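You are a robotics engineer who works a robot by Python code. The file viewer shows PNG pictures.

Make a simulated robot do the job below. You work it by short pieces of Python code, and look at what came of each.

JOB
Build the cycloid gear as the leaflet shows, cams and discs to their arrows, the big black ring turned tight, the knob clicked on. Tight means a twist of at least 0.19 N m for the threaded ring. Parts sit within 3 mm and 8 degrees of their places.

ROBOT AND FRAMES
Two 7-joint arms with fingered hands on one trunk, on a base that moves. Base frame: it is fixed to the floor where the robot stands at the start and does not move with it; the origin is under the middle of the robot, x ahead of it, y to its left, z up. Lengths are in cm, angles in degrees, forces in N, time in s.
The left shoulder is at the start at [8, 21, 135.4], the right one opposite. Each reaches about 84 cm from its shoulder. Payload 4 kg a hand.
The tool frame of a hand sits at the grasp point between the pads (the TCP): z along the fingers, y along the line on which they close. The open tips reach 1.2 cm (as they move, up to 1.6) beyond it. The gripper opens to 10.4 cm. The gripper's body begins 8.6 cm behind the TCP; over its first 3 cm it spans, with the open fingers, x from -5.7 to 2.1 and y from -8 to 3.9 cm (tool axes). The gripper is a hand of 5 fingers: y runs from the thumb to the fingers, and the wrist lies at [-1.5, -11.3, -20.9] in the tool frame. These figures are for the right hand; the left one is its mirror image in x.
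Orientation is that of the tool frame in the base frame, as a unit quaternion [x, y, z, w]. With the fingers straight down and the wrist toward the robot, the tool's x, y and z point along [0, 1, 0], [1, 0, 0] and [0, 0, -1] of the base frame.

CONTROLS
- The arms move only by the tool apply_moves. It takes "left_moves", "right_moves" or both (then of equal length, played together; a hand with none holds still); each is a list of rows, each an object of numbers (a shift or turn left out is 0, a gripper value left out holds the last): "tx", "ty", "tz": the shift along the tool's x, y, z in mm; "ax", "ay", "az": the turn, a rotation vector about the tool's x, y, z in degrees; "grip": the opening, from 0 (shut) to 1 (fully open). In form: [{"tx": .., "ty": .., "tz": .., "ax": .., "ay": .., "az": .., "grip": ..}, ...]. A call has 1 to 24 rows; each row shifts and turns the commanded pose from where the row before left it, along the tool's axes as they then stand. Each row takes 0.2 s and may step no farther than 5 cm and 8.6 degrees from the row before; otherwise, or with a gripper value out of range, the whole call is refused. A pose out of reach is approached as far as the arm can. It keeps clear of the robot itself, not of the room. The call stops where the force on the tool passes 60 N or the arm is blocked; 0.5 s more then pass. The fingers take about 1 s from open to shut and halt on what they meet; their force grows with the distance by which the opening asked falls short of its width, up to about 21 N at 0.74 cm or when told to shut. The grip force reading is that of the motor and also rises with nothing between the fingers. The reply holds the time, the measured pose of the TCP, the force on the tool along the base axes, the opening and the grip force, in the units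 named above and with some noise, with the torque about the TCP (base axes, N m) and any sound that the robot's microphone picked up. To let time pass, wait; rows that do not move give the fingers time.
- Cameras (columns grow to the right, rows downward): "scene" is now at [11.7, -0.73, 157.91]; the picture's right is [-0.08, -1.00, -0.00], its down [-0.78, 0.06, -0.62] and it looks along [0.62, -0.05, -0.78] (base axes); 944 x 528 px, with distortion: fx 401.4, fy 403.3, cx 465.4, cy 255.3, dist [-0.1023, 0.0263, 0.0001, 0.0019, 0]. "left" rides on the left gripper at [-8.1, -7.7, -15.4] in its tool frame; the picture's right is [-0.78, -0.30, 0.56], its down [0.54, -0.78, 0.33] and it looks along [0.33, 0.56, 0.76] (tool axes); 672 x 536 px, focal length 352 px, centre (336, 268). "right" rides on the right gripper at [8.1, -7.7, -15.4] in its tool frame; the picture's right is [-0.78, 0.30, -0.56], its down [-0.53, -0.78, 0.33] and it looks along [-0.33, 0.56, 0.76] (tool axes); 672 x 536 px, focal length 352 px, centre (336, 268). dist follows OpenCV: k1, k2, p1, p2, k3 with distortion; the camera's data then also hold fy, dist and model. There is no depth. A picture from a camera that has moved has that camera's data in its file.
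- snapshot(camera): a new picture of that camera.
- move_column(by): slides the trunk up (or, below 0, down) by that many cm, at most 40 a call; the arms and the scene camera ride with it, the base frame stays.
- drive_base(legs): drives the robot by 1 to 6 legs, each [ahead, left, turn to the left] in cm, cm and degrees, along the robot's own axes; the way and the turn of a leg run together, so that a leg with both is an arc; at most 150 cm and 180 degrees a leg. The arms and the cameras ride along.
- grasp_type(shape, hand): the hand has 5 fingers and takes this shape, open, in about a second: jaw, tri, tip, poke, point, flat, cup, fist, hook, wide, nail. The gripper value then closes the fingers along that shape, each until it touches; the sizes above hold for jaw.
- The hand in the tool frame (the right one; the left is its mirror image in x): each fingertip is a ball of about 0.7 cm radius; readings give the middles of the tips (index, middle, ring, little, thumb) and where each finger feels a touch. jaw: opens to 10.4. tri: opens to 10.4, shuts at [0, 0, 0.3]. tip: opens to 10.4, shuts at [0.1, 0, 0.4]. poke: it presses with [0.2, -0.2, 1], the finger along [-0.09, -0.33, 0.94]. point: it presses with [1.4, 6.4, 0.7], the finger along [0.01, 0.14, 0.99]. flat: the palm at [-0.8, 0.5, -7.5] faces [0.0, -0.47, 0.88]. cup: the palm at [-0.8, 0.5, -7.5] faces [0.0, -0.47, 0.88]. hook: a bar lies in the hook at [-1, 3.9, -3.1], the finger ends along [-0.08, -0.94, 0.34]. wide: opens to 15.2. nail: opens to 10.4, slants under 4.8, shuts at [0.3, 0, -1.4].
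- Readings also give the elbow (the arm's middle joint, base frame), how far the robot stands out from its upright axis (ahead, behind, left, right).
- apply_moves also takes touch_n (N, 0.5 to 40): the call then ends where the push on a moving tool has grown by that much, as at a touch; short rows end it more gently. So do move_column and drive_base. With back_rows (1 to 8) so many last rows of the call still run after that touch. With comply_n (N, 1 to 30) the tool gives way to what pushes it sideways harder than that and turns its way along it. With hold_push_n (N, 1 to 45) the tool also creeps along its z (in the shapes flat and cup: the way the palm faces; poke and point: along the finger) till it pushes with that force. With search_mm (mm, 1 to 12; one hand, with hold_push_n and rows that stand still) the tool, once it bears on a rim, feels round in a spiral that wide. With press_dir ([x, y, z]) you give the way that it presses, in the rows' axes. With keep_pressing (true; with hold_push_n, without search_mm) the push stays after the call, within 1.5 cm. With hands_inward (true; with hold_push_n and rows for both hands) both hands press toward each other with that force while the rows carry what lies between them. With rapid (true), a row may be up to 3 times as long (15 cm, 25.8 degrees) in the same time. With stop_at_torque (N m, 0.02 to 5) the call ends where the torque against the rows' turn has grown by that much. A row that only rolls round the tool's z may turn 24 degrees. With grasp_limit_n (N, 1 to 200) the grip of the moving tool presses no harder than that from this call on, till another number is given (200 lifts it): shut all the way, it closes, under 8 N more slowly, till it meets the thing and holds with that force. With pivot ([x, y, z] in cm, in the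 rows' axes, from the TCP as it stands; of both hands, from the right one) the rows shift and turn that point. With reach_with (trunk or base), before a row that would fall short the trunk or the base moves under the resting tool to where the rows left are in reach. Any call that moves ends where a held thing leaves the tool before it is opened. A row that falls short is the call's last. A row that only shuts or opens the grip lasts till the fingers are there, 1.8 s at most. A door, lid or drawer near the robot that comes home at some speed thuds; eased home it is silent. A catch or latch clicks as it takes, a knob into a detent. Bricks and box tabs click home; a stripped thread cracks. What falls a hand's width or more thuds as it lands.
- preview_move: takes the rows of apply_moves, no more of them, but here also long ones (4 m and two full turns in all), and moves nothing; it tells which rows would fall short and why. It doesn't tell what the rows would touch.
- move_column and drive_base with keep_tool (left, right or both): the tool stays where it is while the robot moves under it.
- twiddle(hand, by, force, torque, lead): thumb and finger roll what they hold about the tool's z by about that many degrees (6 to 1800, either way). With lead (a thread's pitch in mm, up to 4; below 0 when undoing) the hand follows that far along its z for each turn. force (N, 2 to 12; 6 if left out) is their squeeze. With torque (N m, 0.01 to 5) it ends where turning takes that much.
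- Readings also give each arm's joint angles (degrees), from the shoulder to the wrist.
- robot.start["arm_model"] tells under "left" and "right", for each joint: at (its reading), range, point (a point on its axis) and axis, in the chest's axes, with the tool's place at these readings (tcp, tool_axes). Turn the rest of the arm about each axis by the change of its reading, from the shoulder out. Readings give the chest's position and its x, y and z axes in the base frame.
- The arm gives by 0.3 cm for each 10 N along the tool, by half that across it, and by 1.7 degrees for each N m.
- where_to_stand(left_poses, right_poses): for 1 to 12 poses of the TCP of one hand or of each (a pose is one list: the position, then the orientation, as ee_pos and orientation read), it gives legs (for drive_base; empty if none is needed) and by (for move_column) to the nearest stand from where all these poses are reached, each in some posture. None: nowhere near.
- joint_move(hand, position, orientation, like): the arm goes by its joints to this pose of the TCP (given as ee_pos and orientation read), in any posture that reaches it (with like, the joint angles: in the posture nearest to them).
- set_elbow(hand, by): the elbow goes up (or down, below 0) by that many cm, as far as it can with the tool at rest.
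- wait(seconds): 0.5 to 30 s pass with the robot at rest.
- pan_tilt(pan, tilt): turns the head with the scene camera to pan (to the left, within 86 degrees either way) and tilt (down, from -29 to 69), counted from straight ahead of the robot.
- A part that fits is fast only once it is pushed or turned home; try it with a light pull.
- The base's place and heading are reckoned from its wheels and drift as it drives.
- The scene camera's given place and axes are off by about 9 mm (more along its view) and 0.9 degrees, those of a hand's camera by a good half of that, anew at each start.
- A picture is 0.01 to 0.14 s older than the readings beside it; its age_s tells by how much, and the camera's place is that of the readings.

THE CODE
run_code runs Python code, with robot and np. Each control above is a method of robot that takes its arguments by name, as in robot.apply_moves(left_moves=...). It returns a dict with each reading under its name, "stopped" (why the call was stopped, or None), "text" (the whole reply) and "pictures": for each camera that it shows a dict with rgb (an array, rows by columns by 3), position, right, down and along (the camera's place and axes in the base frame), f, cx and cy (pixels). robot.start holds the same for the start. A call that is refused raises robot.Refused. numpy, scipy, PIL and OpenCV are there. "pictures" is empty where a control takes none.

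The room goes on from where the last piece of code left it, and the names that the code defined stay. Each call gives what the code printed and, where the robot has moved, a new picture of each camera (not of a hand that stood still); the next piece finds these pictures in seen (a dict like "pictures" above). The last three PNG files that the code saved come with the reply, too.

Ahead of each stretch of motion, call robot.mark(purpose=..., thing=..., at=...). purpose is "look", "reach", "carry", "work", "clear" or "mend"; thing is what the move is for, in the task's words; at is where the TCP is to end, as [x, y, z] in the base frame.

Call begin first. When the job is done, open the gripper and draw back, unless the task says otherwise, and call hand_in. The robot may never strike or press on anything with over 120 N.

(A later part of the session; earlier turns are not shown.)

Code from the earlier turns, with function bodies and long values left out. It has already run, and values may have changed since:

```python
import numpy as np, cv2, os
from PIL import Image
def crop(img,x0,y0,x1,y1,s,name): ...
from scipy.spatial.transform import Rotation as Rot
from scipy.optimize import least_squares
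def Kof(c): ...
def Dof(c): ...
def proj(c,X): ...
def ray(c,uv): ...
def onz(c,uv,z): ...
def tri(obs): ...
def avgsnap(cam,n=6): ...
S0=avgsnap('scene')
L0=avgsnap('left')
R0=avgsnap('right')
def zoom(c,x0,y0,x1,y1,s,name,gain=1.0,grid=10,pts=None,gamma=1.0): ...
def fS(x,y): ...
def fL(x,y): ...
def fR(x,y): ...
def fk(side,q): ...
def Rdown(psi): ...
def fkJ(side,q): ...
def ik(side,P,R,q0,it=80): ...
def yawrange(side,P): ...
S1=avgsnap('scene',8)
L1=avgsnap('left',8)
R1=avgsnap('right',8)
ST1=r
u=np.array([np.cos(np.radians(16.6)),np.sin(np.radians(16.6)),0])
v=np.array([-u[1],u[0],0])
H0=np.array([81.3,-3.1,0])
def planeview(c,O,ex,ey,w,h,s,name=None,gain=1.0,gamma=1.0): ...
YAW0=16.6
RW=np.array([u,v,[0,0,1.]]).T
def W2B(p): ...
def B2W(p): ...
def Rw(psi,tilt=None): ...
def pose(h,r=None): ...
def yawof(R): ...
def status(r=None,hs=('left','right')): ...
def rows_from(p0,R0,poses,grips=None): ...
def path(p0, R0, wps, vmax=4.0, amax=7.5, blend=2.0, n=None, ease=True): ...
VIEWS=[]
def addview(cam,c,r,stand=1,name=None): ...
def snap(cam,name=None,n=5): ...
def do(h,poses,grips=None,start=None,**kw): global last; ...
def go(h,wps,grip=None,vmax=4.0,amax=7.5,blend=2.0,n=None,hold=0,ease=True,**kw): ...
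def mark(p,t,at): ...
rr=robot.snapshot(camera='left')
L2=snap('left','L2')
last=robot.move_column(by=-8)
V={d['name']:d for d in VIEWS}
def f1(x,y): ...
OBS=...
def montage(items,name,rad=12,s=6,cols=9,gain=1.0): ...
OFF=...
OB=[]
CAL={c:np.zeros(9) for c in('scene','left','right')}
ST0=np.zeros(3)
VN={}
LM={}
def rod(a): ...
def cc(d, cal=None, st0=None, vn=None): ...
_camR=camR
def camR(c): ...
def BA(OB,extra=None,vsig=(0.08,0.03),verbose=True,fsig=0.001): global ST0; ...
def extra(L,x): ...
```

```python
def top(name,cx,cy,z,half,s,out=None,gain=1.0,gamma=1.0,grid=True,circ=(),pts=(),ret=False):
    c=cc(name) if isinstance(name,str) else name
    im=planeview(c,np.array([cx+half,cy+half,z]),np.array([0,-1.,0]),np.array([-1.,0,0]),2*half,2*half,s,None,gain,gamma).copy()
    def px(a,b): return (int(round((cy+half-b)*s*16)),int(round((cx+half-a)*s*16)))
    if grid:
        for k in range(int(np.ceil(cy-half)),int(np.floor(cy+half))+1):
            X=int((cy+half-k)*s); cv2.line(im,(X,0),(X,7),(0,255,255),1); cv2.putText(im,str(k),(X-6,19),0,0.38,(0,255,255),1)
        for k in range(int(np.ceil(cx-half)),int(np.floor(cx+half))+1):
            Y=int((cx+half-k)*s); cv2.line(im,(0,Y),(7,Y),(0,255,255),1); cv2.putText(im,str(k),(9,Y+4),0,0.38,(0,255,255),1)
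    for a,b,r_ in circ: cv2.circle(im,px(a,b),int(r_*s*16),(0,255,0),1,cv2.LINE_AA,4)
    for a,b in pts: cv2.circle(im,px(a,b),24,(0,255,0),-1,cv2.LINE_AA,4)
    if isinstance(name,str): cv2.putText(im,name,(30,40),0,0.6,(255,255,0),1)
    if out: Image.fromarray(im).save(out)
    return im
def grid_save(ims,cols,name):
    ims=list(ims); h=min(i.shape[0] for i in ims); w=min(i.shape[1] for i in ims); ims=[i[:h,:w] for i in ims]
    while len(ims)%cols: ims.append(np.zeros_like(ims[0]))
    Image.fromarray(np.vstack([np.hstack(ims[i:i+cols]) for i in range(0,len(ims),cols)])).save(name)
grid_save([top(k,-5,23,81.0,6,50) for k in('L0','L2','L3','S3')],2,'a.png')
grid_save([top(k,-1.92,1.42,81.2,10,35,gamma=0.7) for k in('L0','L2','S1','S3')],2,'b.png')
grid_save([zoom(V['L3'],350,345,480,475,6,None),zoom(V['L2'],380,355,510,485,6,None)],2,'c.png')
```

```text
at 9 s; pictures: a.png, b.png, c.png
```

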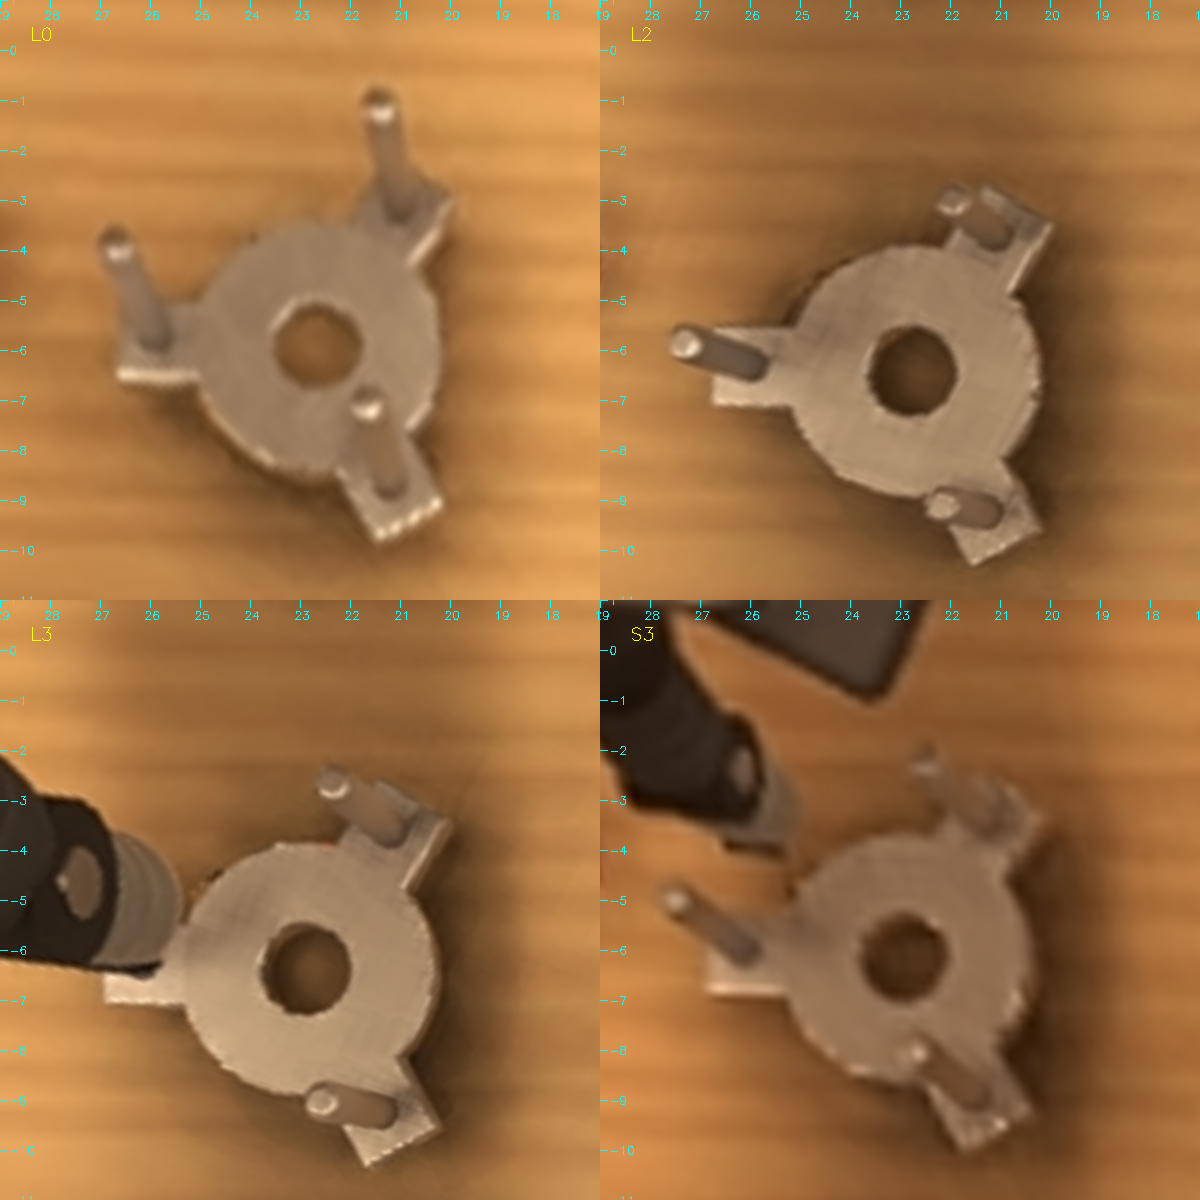

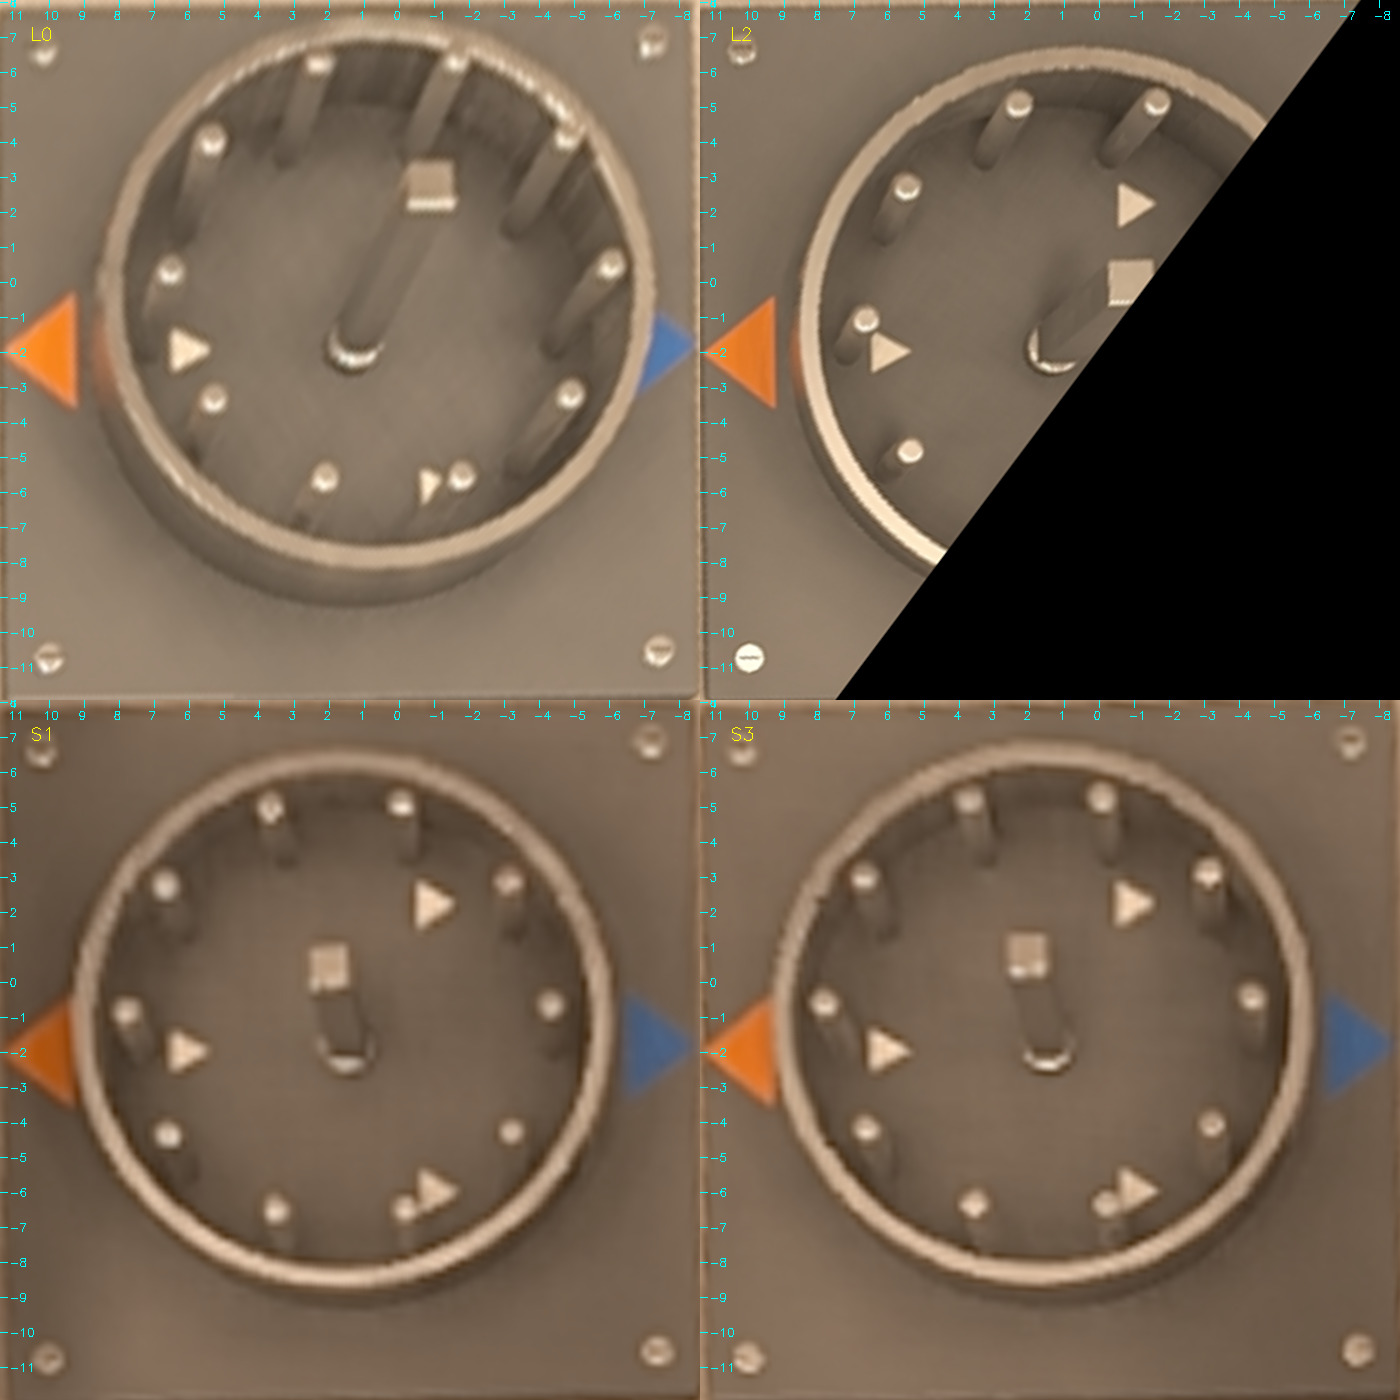

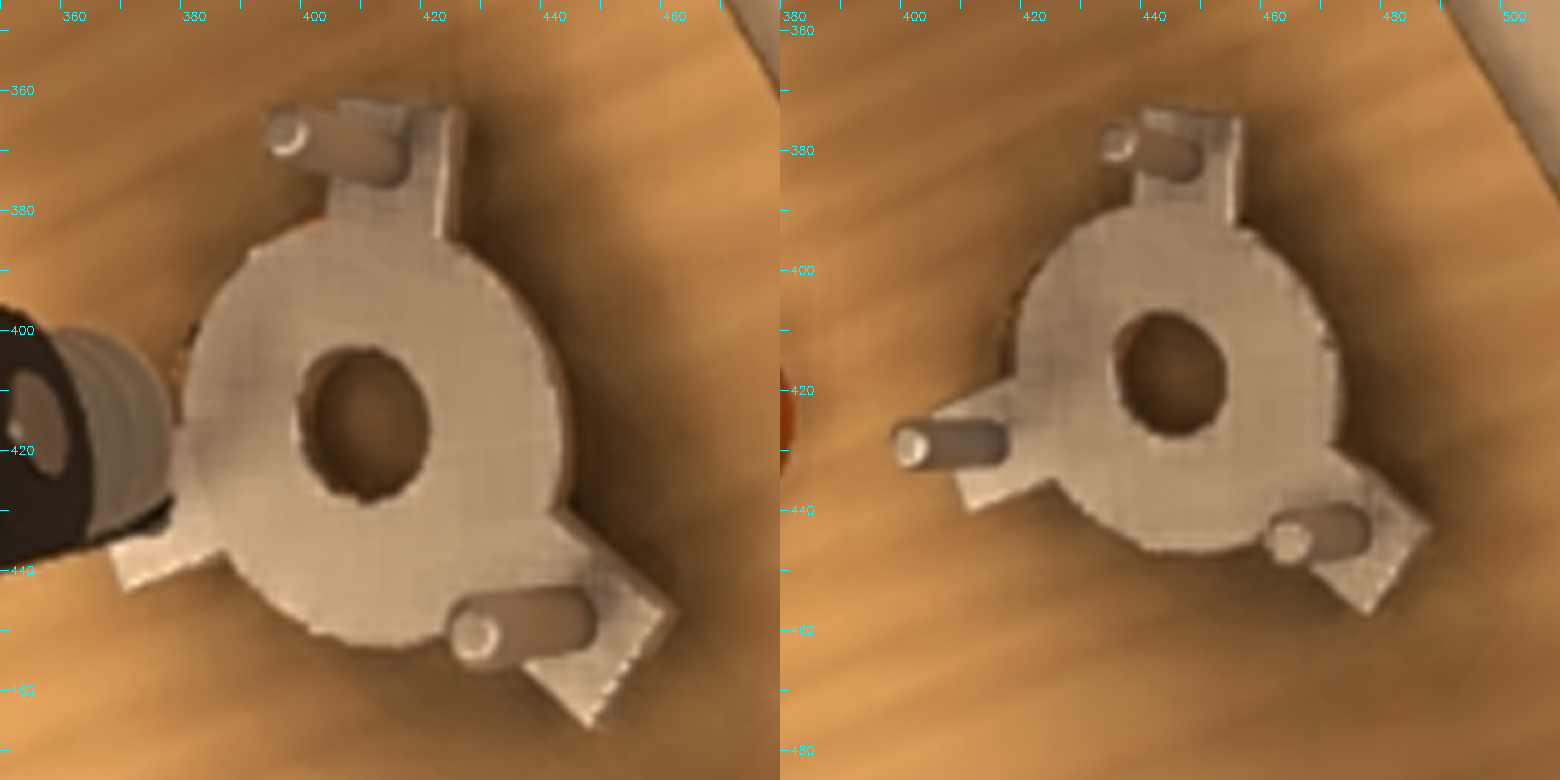

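```python
def tt(cx,cy,z,half,s,**pk):
    ob=[(cc(k),proj(cc(k),[cx+half-p[1]/s,cy+half-p[0]/s,z])[0]) for k,p in pk.items()]
    X,e=tri(ob); return X.round(2),[tuple(x) for x in np.array(e).tolist()]
a=(-5,23,81.0,6,50)
print('hole',tt(*a,L0=(317,342),L2=(313,370),L3=(306,368),S3=(304,357)))
print('A',tt(*a,L0=(117,247),L2=(85,343),S3=(77,301)))
print('B',tt(*a,L0=(379,106),L2=(353,201),L3=(333,184),S3=(327,162)))
print('C',tt(*a,L0=(367,403),L2=(341,505),L3=(322,502),S3=(315,450)))
print('corner',tt(*a,L0=(117,372),L2=(112,404),L3=(104,402),S3=(107,388)))
a=(-1.92,1.42,81.2,10,35)
print('shaft',tt(*a,L0=(431,183),L2=(431,282),S1=(329,266),S3=(326,253)))
print('pin180',tt(*a,L0=(170,268),L2=(166,319),S1=(127,311),S3=(124,302)))
print('pin144',tt(*a,L0=(212,140),L2=(206,186),S1=(165,186),S3=(163,178)))
print('pin108',tt(*a,L0=(319,60),L2=(319,103),S1=(271,106),S3=(269,99)))
print('pin216',tt(*a,L0=(214,396),L2=(210,450),S1=(168,434),S3=(166,427)))
print('wall',tt(*a,L0=(379,298),S1=(343,321),S3=(343,314)))
grid_save([zoom(V['L0'],355,270,425,340,10,None,gamma=0.8),zoom(V['S0'],350,238,400,288,14,None,gamma=0.8)],2,'c.png')
grid_save([top(k,9,34,81.0,22,17) for k in('L0','L1','L3','S1','S2','S3')],2,'a.png')
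grid_save([top(k,0,-31,80.5,17,22) for k in('R1','R3','S1','S3')],2,'b.png')
```

```text
hole (array([-6.57, 22.4 , 82.27]), [(0.3, -0.1), (-0.3, 0.1), (-0.2, -0.1), (0.0, -0.0)])
A (array([-6.48, 25.53, 85.17]), [(0.2, 0.0), (0.1, -0.1), (-0.2, -0.1)])
B (array([-3.96, 20.79, 85.26]), [(0.0, -0.1), (-0.1, -0.3), (-0.0, -0.2), (-0.2, 0.3)])
C (array([-9.34, 21.  , 85.27]), [(0.1, -0.1), (0.1, -0.1), (-0.4, -0.1), (-0.1, 0.1)])
corner (array([-7.22, 26.24, 82.36]), [(0.5, -0.1), (-0.3, -0.1), (-0.5, -0.1), (-0.0, 0.1)])
shaft (array([-1.93,  1.46, 87.46]), [(-0.1, 0.1), (0.1, -0.4), (-0.1, -0.1), (0.0, 0.2)])
pin180 (array([-2.02,  7.24, 84.63]), [(0.1, -0.0), (0.1, 0.1), (-0.1, -0.3), (-0.0, 0.2)])
pin144 (array([ 1.38,  6.18, 84.62]), [(-0.2, 0.2), (0.6, 0.2), (0.0, -0.2), (0.0, 0.0)])
pin108 (array([ 3.57,  3.3 , 84.55]), [(-0.1, -0.1), (-0.1, 0.4), (0.0, -0.0), (0.1, 0.0)])
pin216 (array([-5.4 ,  6.1 , 84.66]), [(0.1, 0.1), (0.2, 0.0), (-0.0, -0.2), (-0.0, 0.1)])
wall (array([-1.92,  1.39, 83.48]), [(-0.6, -0.1), (0.2, -0.1), (0.1, 0.5)])
at 9 s; pictures: c.png, b.png
```

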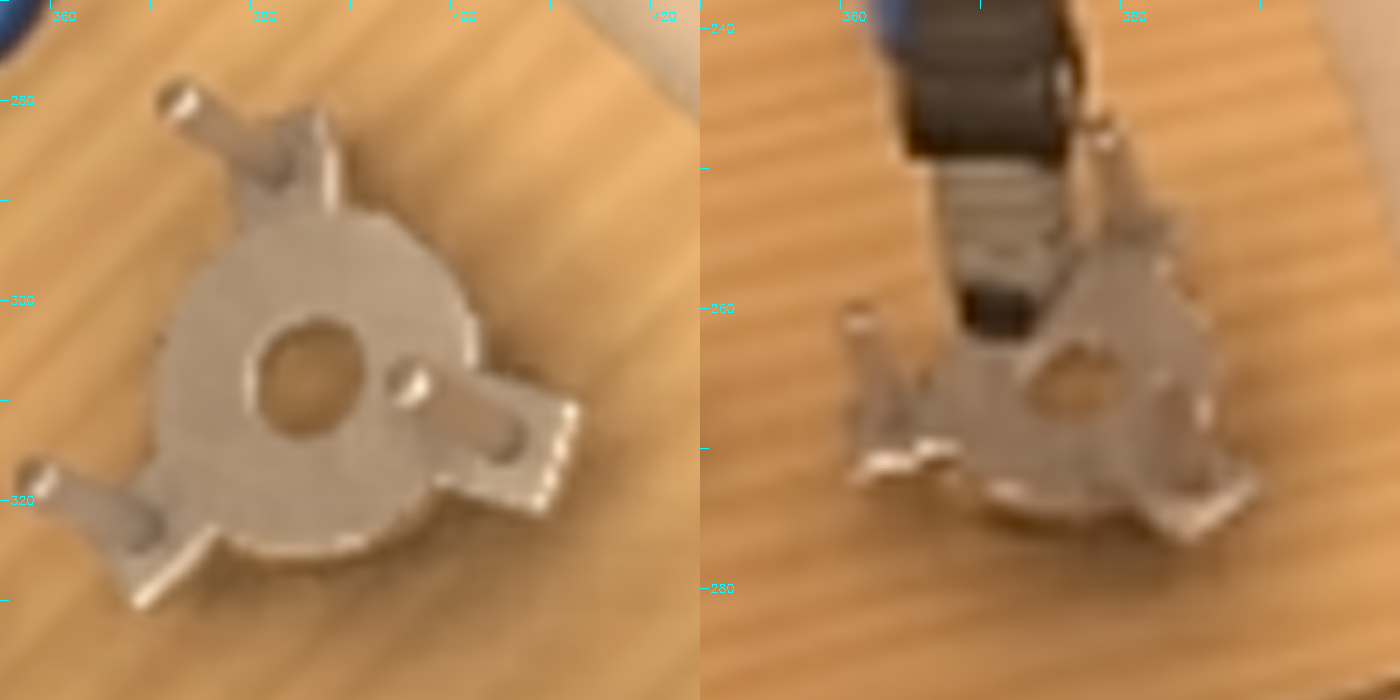

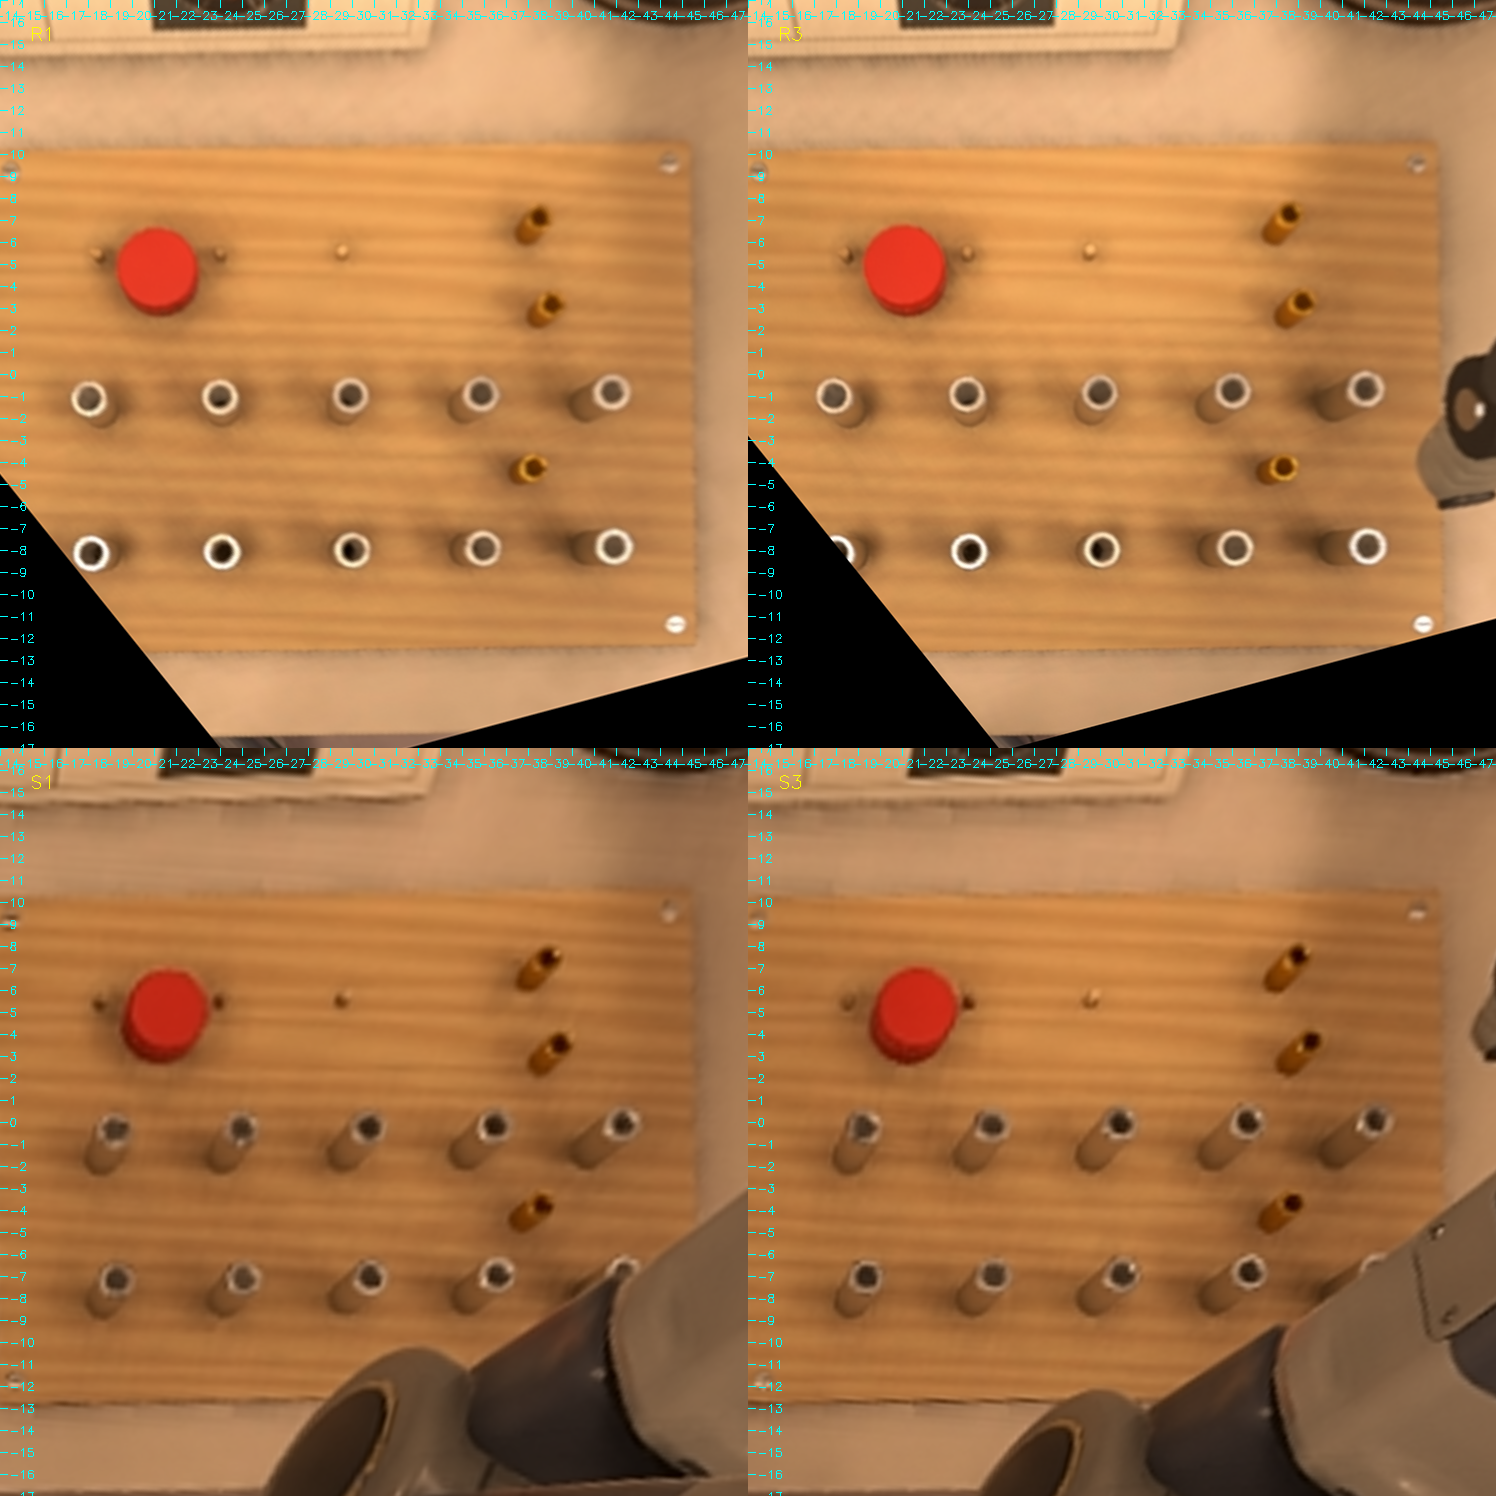

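View /workdir/runs/start0/a.png

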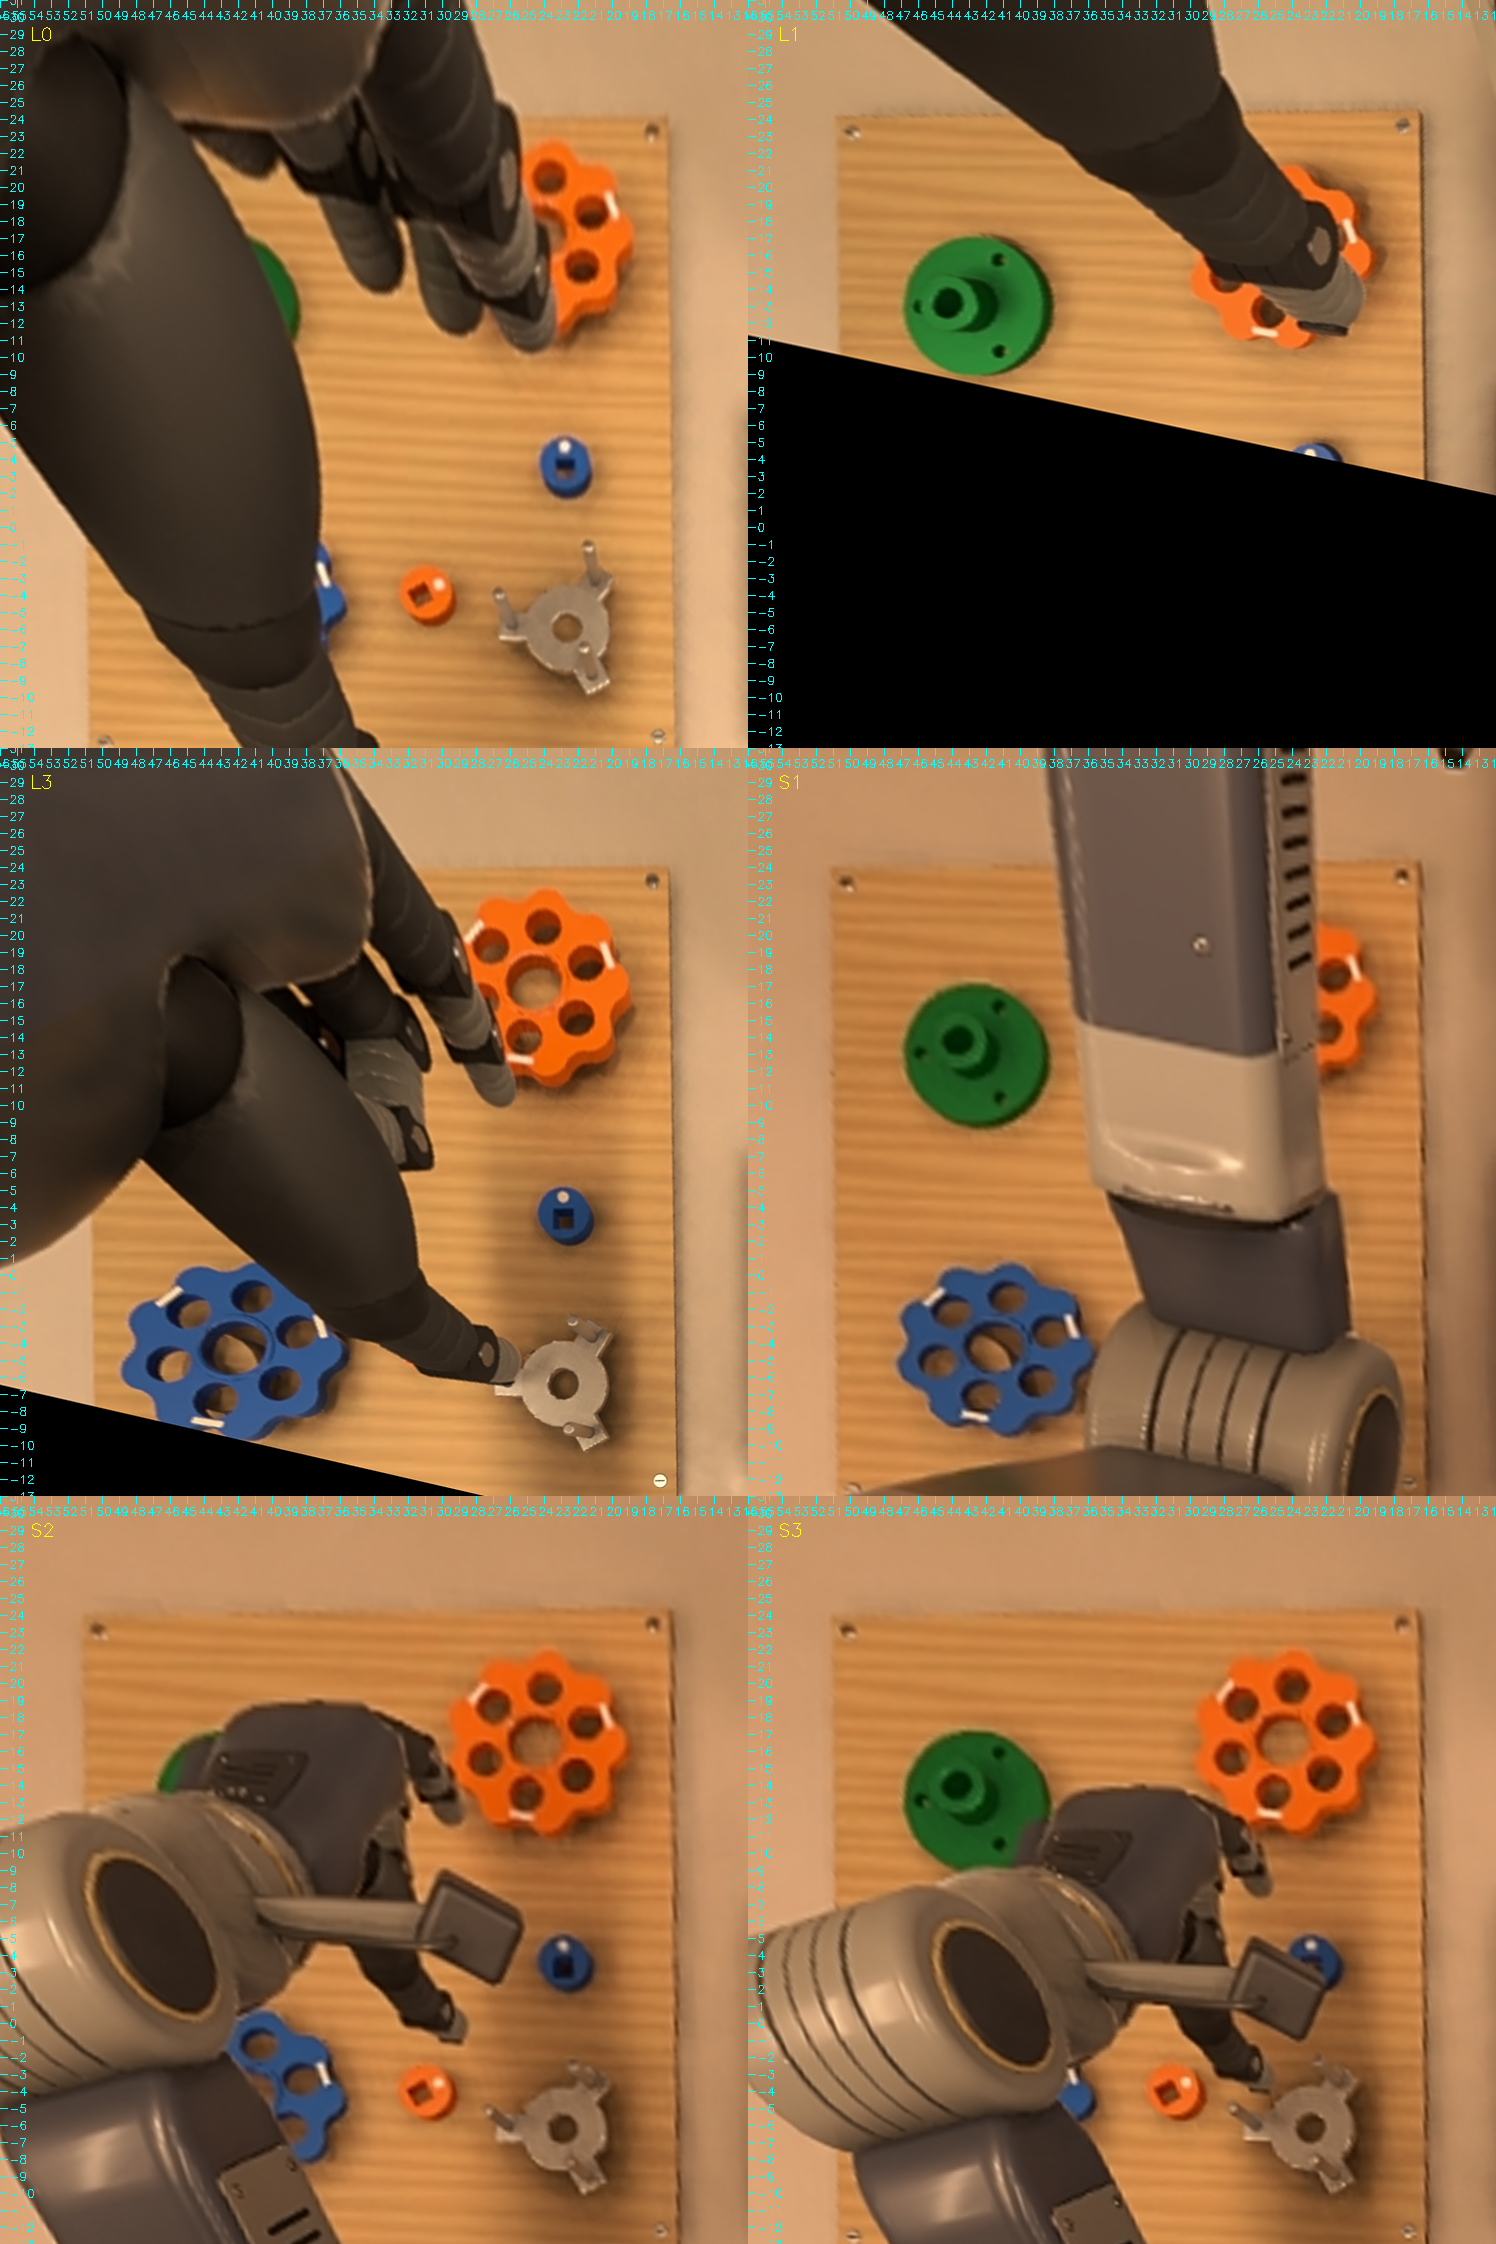

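```python
def toolpose(d,h):
    if isinstance(d,str): d=V[d]
    p,R=pose(h,d['read']); return B2W(p),RW.T@R
def tipsW(d,h):
    if isinstance(d,str): d=V[d]
    p,R=toolpose(d,h); return p+np.array(d['read'][h+'_fingertips'])@R.T
a=zoom(V['L3'],190,190,400,460,5,None,gamma=0.6,pts=proj(cc('L3'),tipsW('L3','left')))
Image.fromarray(a).save('a.png')
grid_save([zoom(V[k],x,y,x+90,y+100,8,None,gamma=0.6,pts=proj(cc(k),tipsW(k,'left'))) for k,x,y in(('S2',225,290),('S3',225,295))],2,'b.png')
grid_save([zoom(V['L1'],190,190,400,480,3.6,None,gamma=0.6,pts=proj(cc('L1'),tipsW('L1','left'))),zoom(V['R3'],272,190,482,480,3.6,None,gamma=0.6,pts=proj(cc('R3'),tipsW('R3','right')))],2,'c.png')
```

```text
at 9 s; pictures: a.png, b.png, c.png
```

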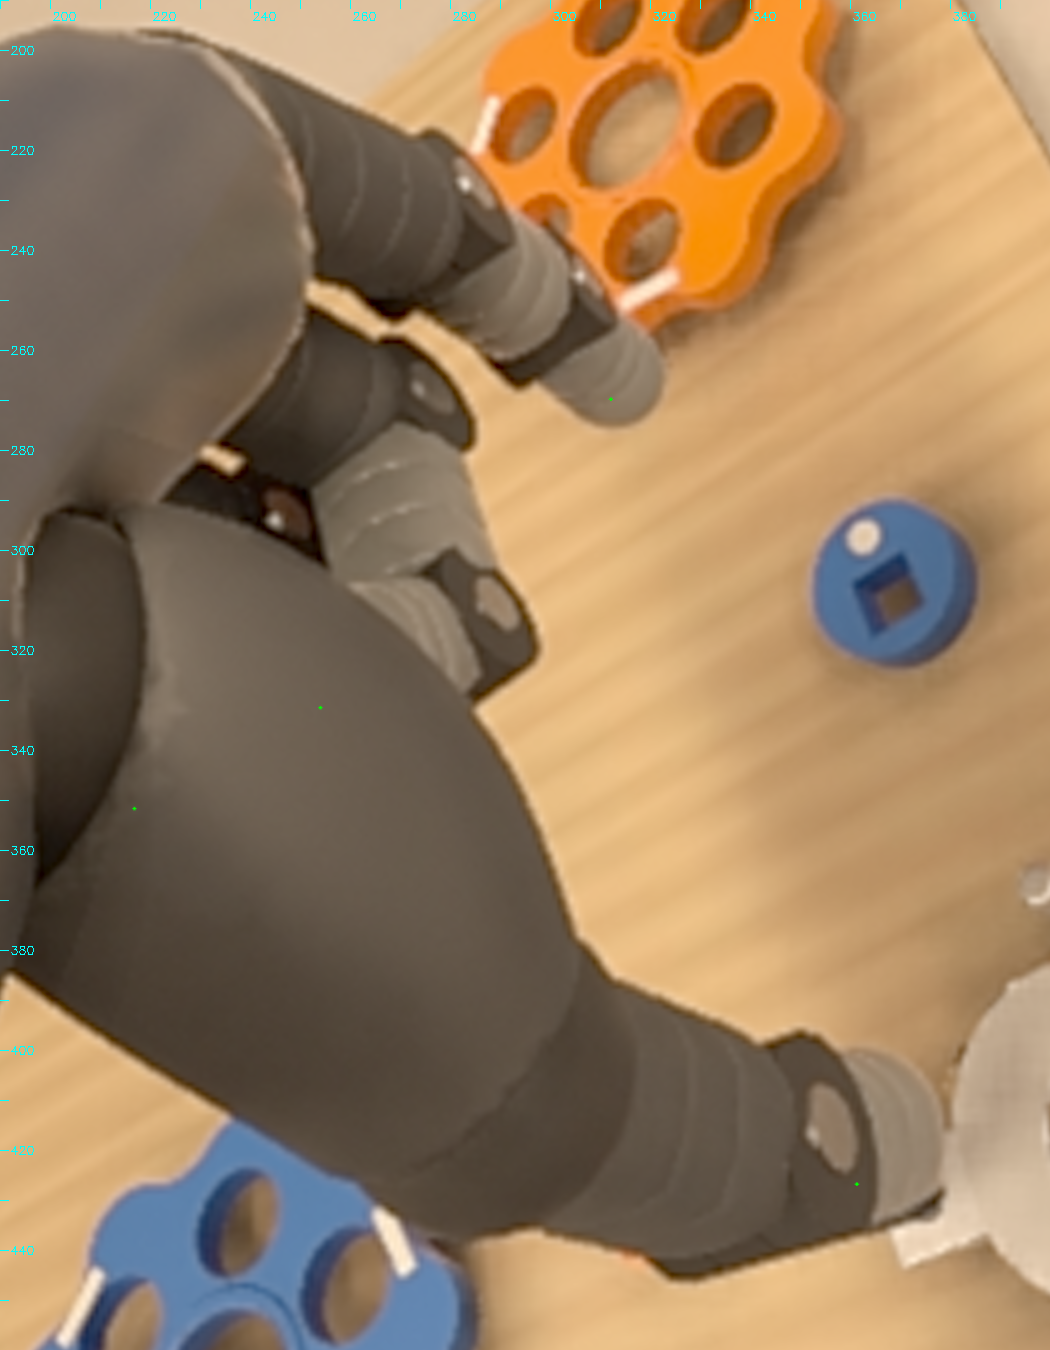

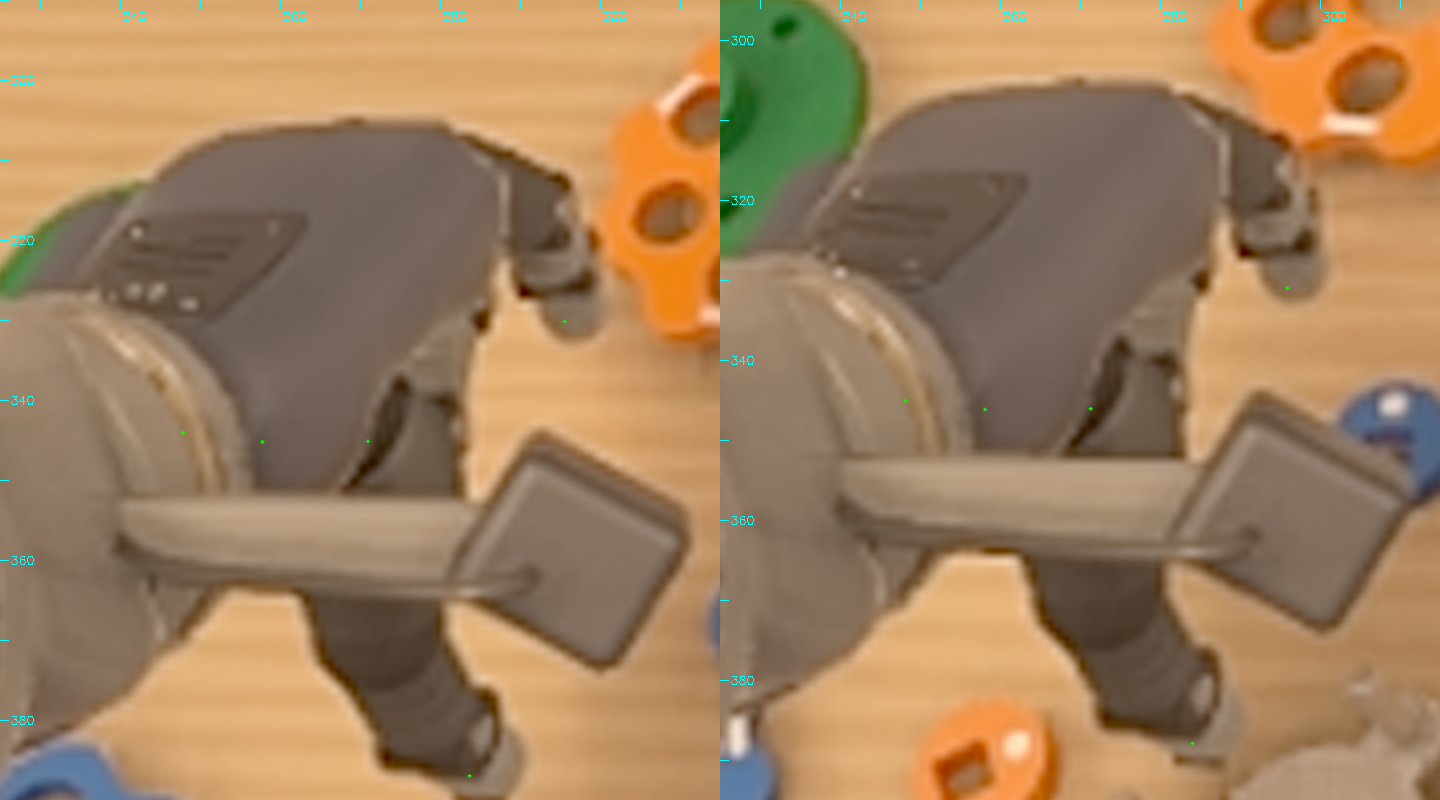

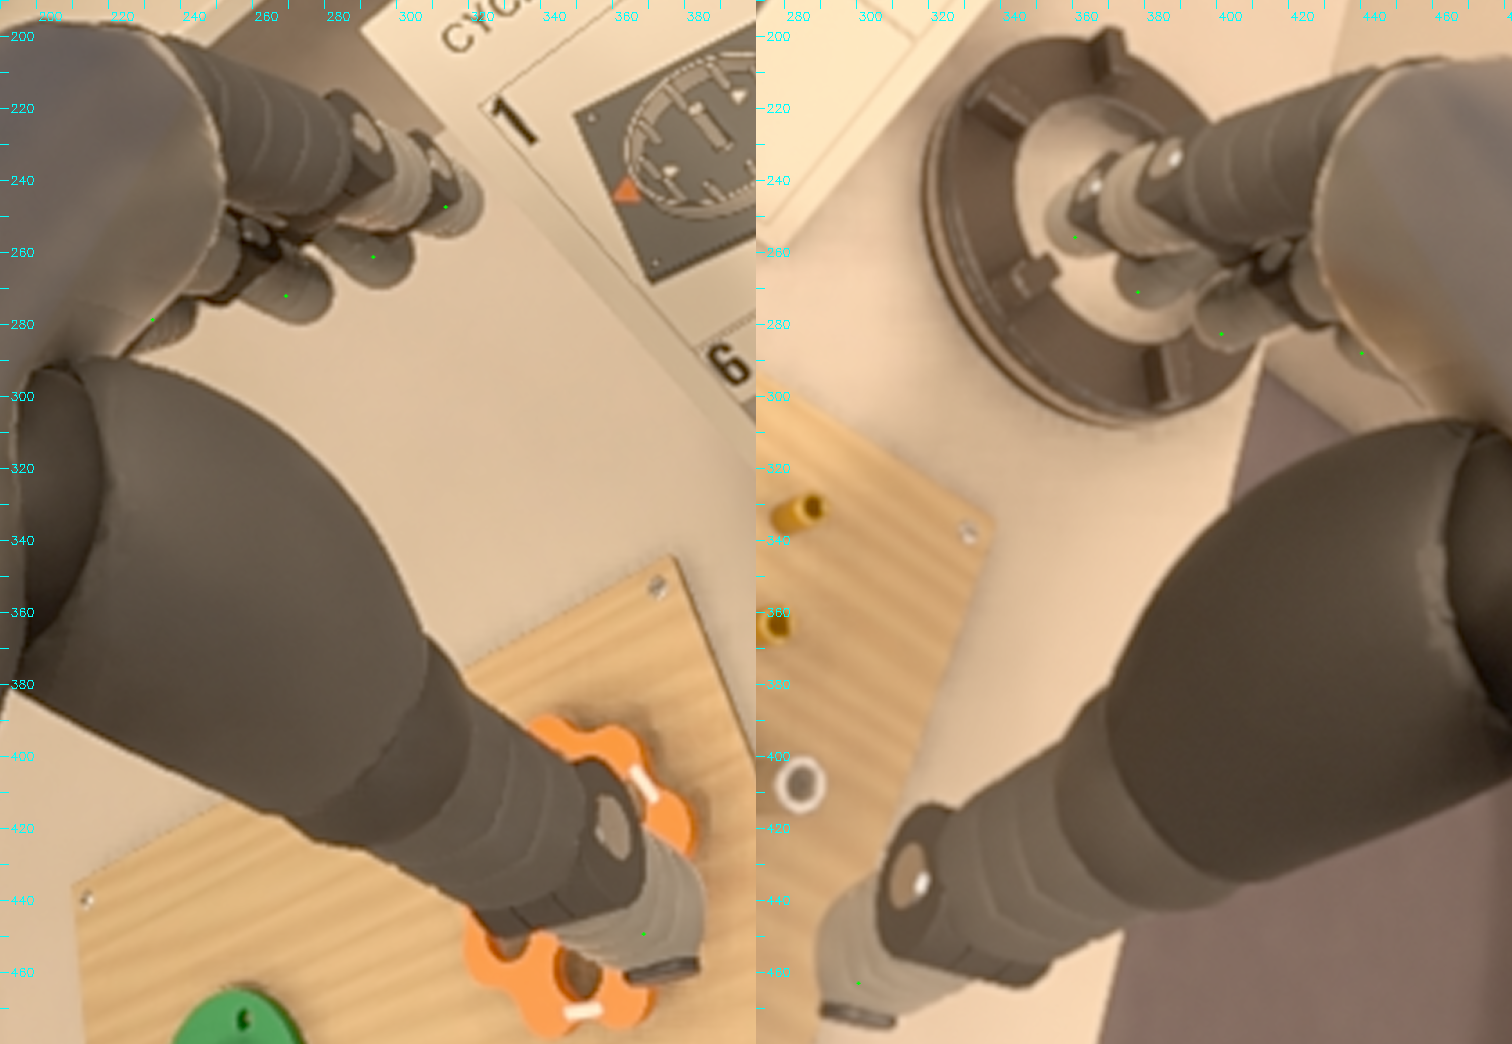

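```python
from scipy.ndimage import map_coordinates, gaussian_filter1d
def samp(img,uv):
    return np.stack([map_coordinates(img[...,k],[uv[...,1],uv[...,0]],order=1,mode='nearest') for k in range(3)],-1)
def edges_along(img,P,N,half=3.0,step=0.1,sig=0.6,w=None,sign=0):
    ts=np.arange(-half,half+1e-6,step); uv=P[:,None,:]+ts[None,:,None]*N[:,None,:]
    pr=samp(img,uv); g=gaussian_filter1d(pr,sig/step,axis=1,order=1,mode='nearest')/step
    if w is None: m=np.linalg.norm(g,axis=2)
    else:
        m=g@np.array(w,float); m=abs(m) if sign==0 else m*sign
    i=m.argmax(1); return P+ts[i][:,None]*N, m.max(1), abs(ts[i])<half-0.2
def fitball(name,c0,r0,a0,a1,rfix=None):
    img=V[name]['f32']; x=np.array([*c0,r0],float)
    for it in range(4):
        an=np.radians(np.linspace(a0,a1,40)); N=np.c_[np.cos(an),np.sin(an)]
        E,m,ok=edges_along(img,x[:2]+x[2]*N,N,half=3.0 if it<2 else 1.5)
        E=E[ok]
        x=least_squares(lambda x:np.r_[np.linalg.norm(E-x[:2],axis=1)-x[2],(x[2]-(rfix or r0))*(10 if rfix else 0.01)],x,loss='soft_l1',f_scale=0.2).x
    return x,E
items=[];BALL={}
for nm,h,i,c0,r0,a0,a1 in [('L3','left',0,(312,264.5),10.7,-20,130),('L1','left',0,(313.5,245),10.5,-20,110),('L1','left',1,(294.5,259.5),10.5,-10,130),('L1','left',2,(272,270),10,-20,130),
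  ('R3','right',0,(362,250),10.5,70,180),('R3','right',1,(381,265.5),10.5,60,185),('R3','right',2,(403,277),10,50,190),('S3','left',0,(296.5,328),4.2,0,170),('S2','left',0,(296.5,328.3),4.2,0,170)]:
    x,E=fitball(nm,c0,r0,a0,a1); c=cc(nm); T=tipsW(nm,h)[i]; dist=(T-c['position'])@c['along']
    print(nm,i,x,'pred',proj(c,T)[0],'rad cm',x[2]*dist/c['f']); items.append((nm,V[nm],x[:2],np.vstack([E,x[:2]]))); BALL[nm,h,i]=x
montage(items,'a.png',rad=18,s=8,cols=5,gain=1.4)
def intool(name,h,uv,x=None,z=None):
    c=cc(name); p,R=toolpose(name,h); o=(c['position']-p)@R; d=ray(c,uv)[0]@R
    t=(x-o[0])/d[0] if x is not None else (z-o[2])/d[2]
    return o+t*d
for n,uv,x in [('mid PIP',(276,267),0.1),('mid DIP',(289,310.5),0.1),('idx PIP',(285,227),-1.0),('idx DIP',(307,246),-0.85),('thumb IP',(356,415),-1.0)]:
    print(n,intool('L3','left',uv,x=x))
for n,uv,x in [('idx PIP',(292,227),-1.5),('idx DIP',(311,236),-1.4),('thumb IP',(360,419.5),-1.0)]:
    print('jaw',n,intool('L1','left',uv,x=x))
```

```text
L3 0 [312.539 265.402  10.247] pred [312.093 269.749] rad cm 0.6372371035294583
L1 0 [313.829 245.648  10.621] pred [313.687 247.365] rad cm 0.6673185989021874
L1 1 [295.246 260.365  10.036] pred [293.565 261.246] rad cm 0.6505822493651817
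L1 2 [273.023 270.732   9.665] pred [269.305 272.08 ] rad cm 0.6344807645816062
R3 0 [362.798 250.53   11.229] pred [360.541 255.824] rad cm 0.6980132623348139
R3 1 [381.175 265.978  10.145] pred [377.966 271.034] rad cm 0.6517521526207417
R3 2 [402.897 278.631   9.232] pred [401.161 282.637] rad cm 0.600573932442836
S3 0 [296.62  328.539   4.288] pred [295.847 330.939] rad cm 0.6787683595722014
S2 0 [296.521 328.802   4.001] pred [295.55  330.134] rad cm 0.6341169168263711
mid PIP [ 0.1    3.455 -3.065]
mid DIP [ 0.1    0.773 -2.907]
idx PIP [-1.     5.677 -2.853]
idx DIP [-0.85   5.438 -0.78 ]
thumb IP [-1.    -4.7   -1.679]
jaw idx PIP [-1.5    4.849 -3.108]
jaw idx DIP [-1.4    5.405 -1.089]
jaw thumb IP [-1.    -4.991 -1.606]
at 9 s; pictures: a.png
```

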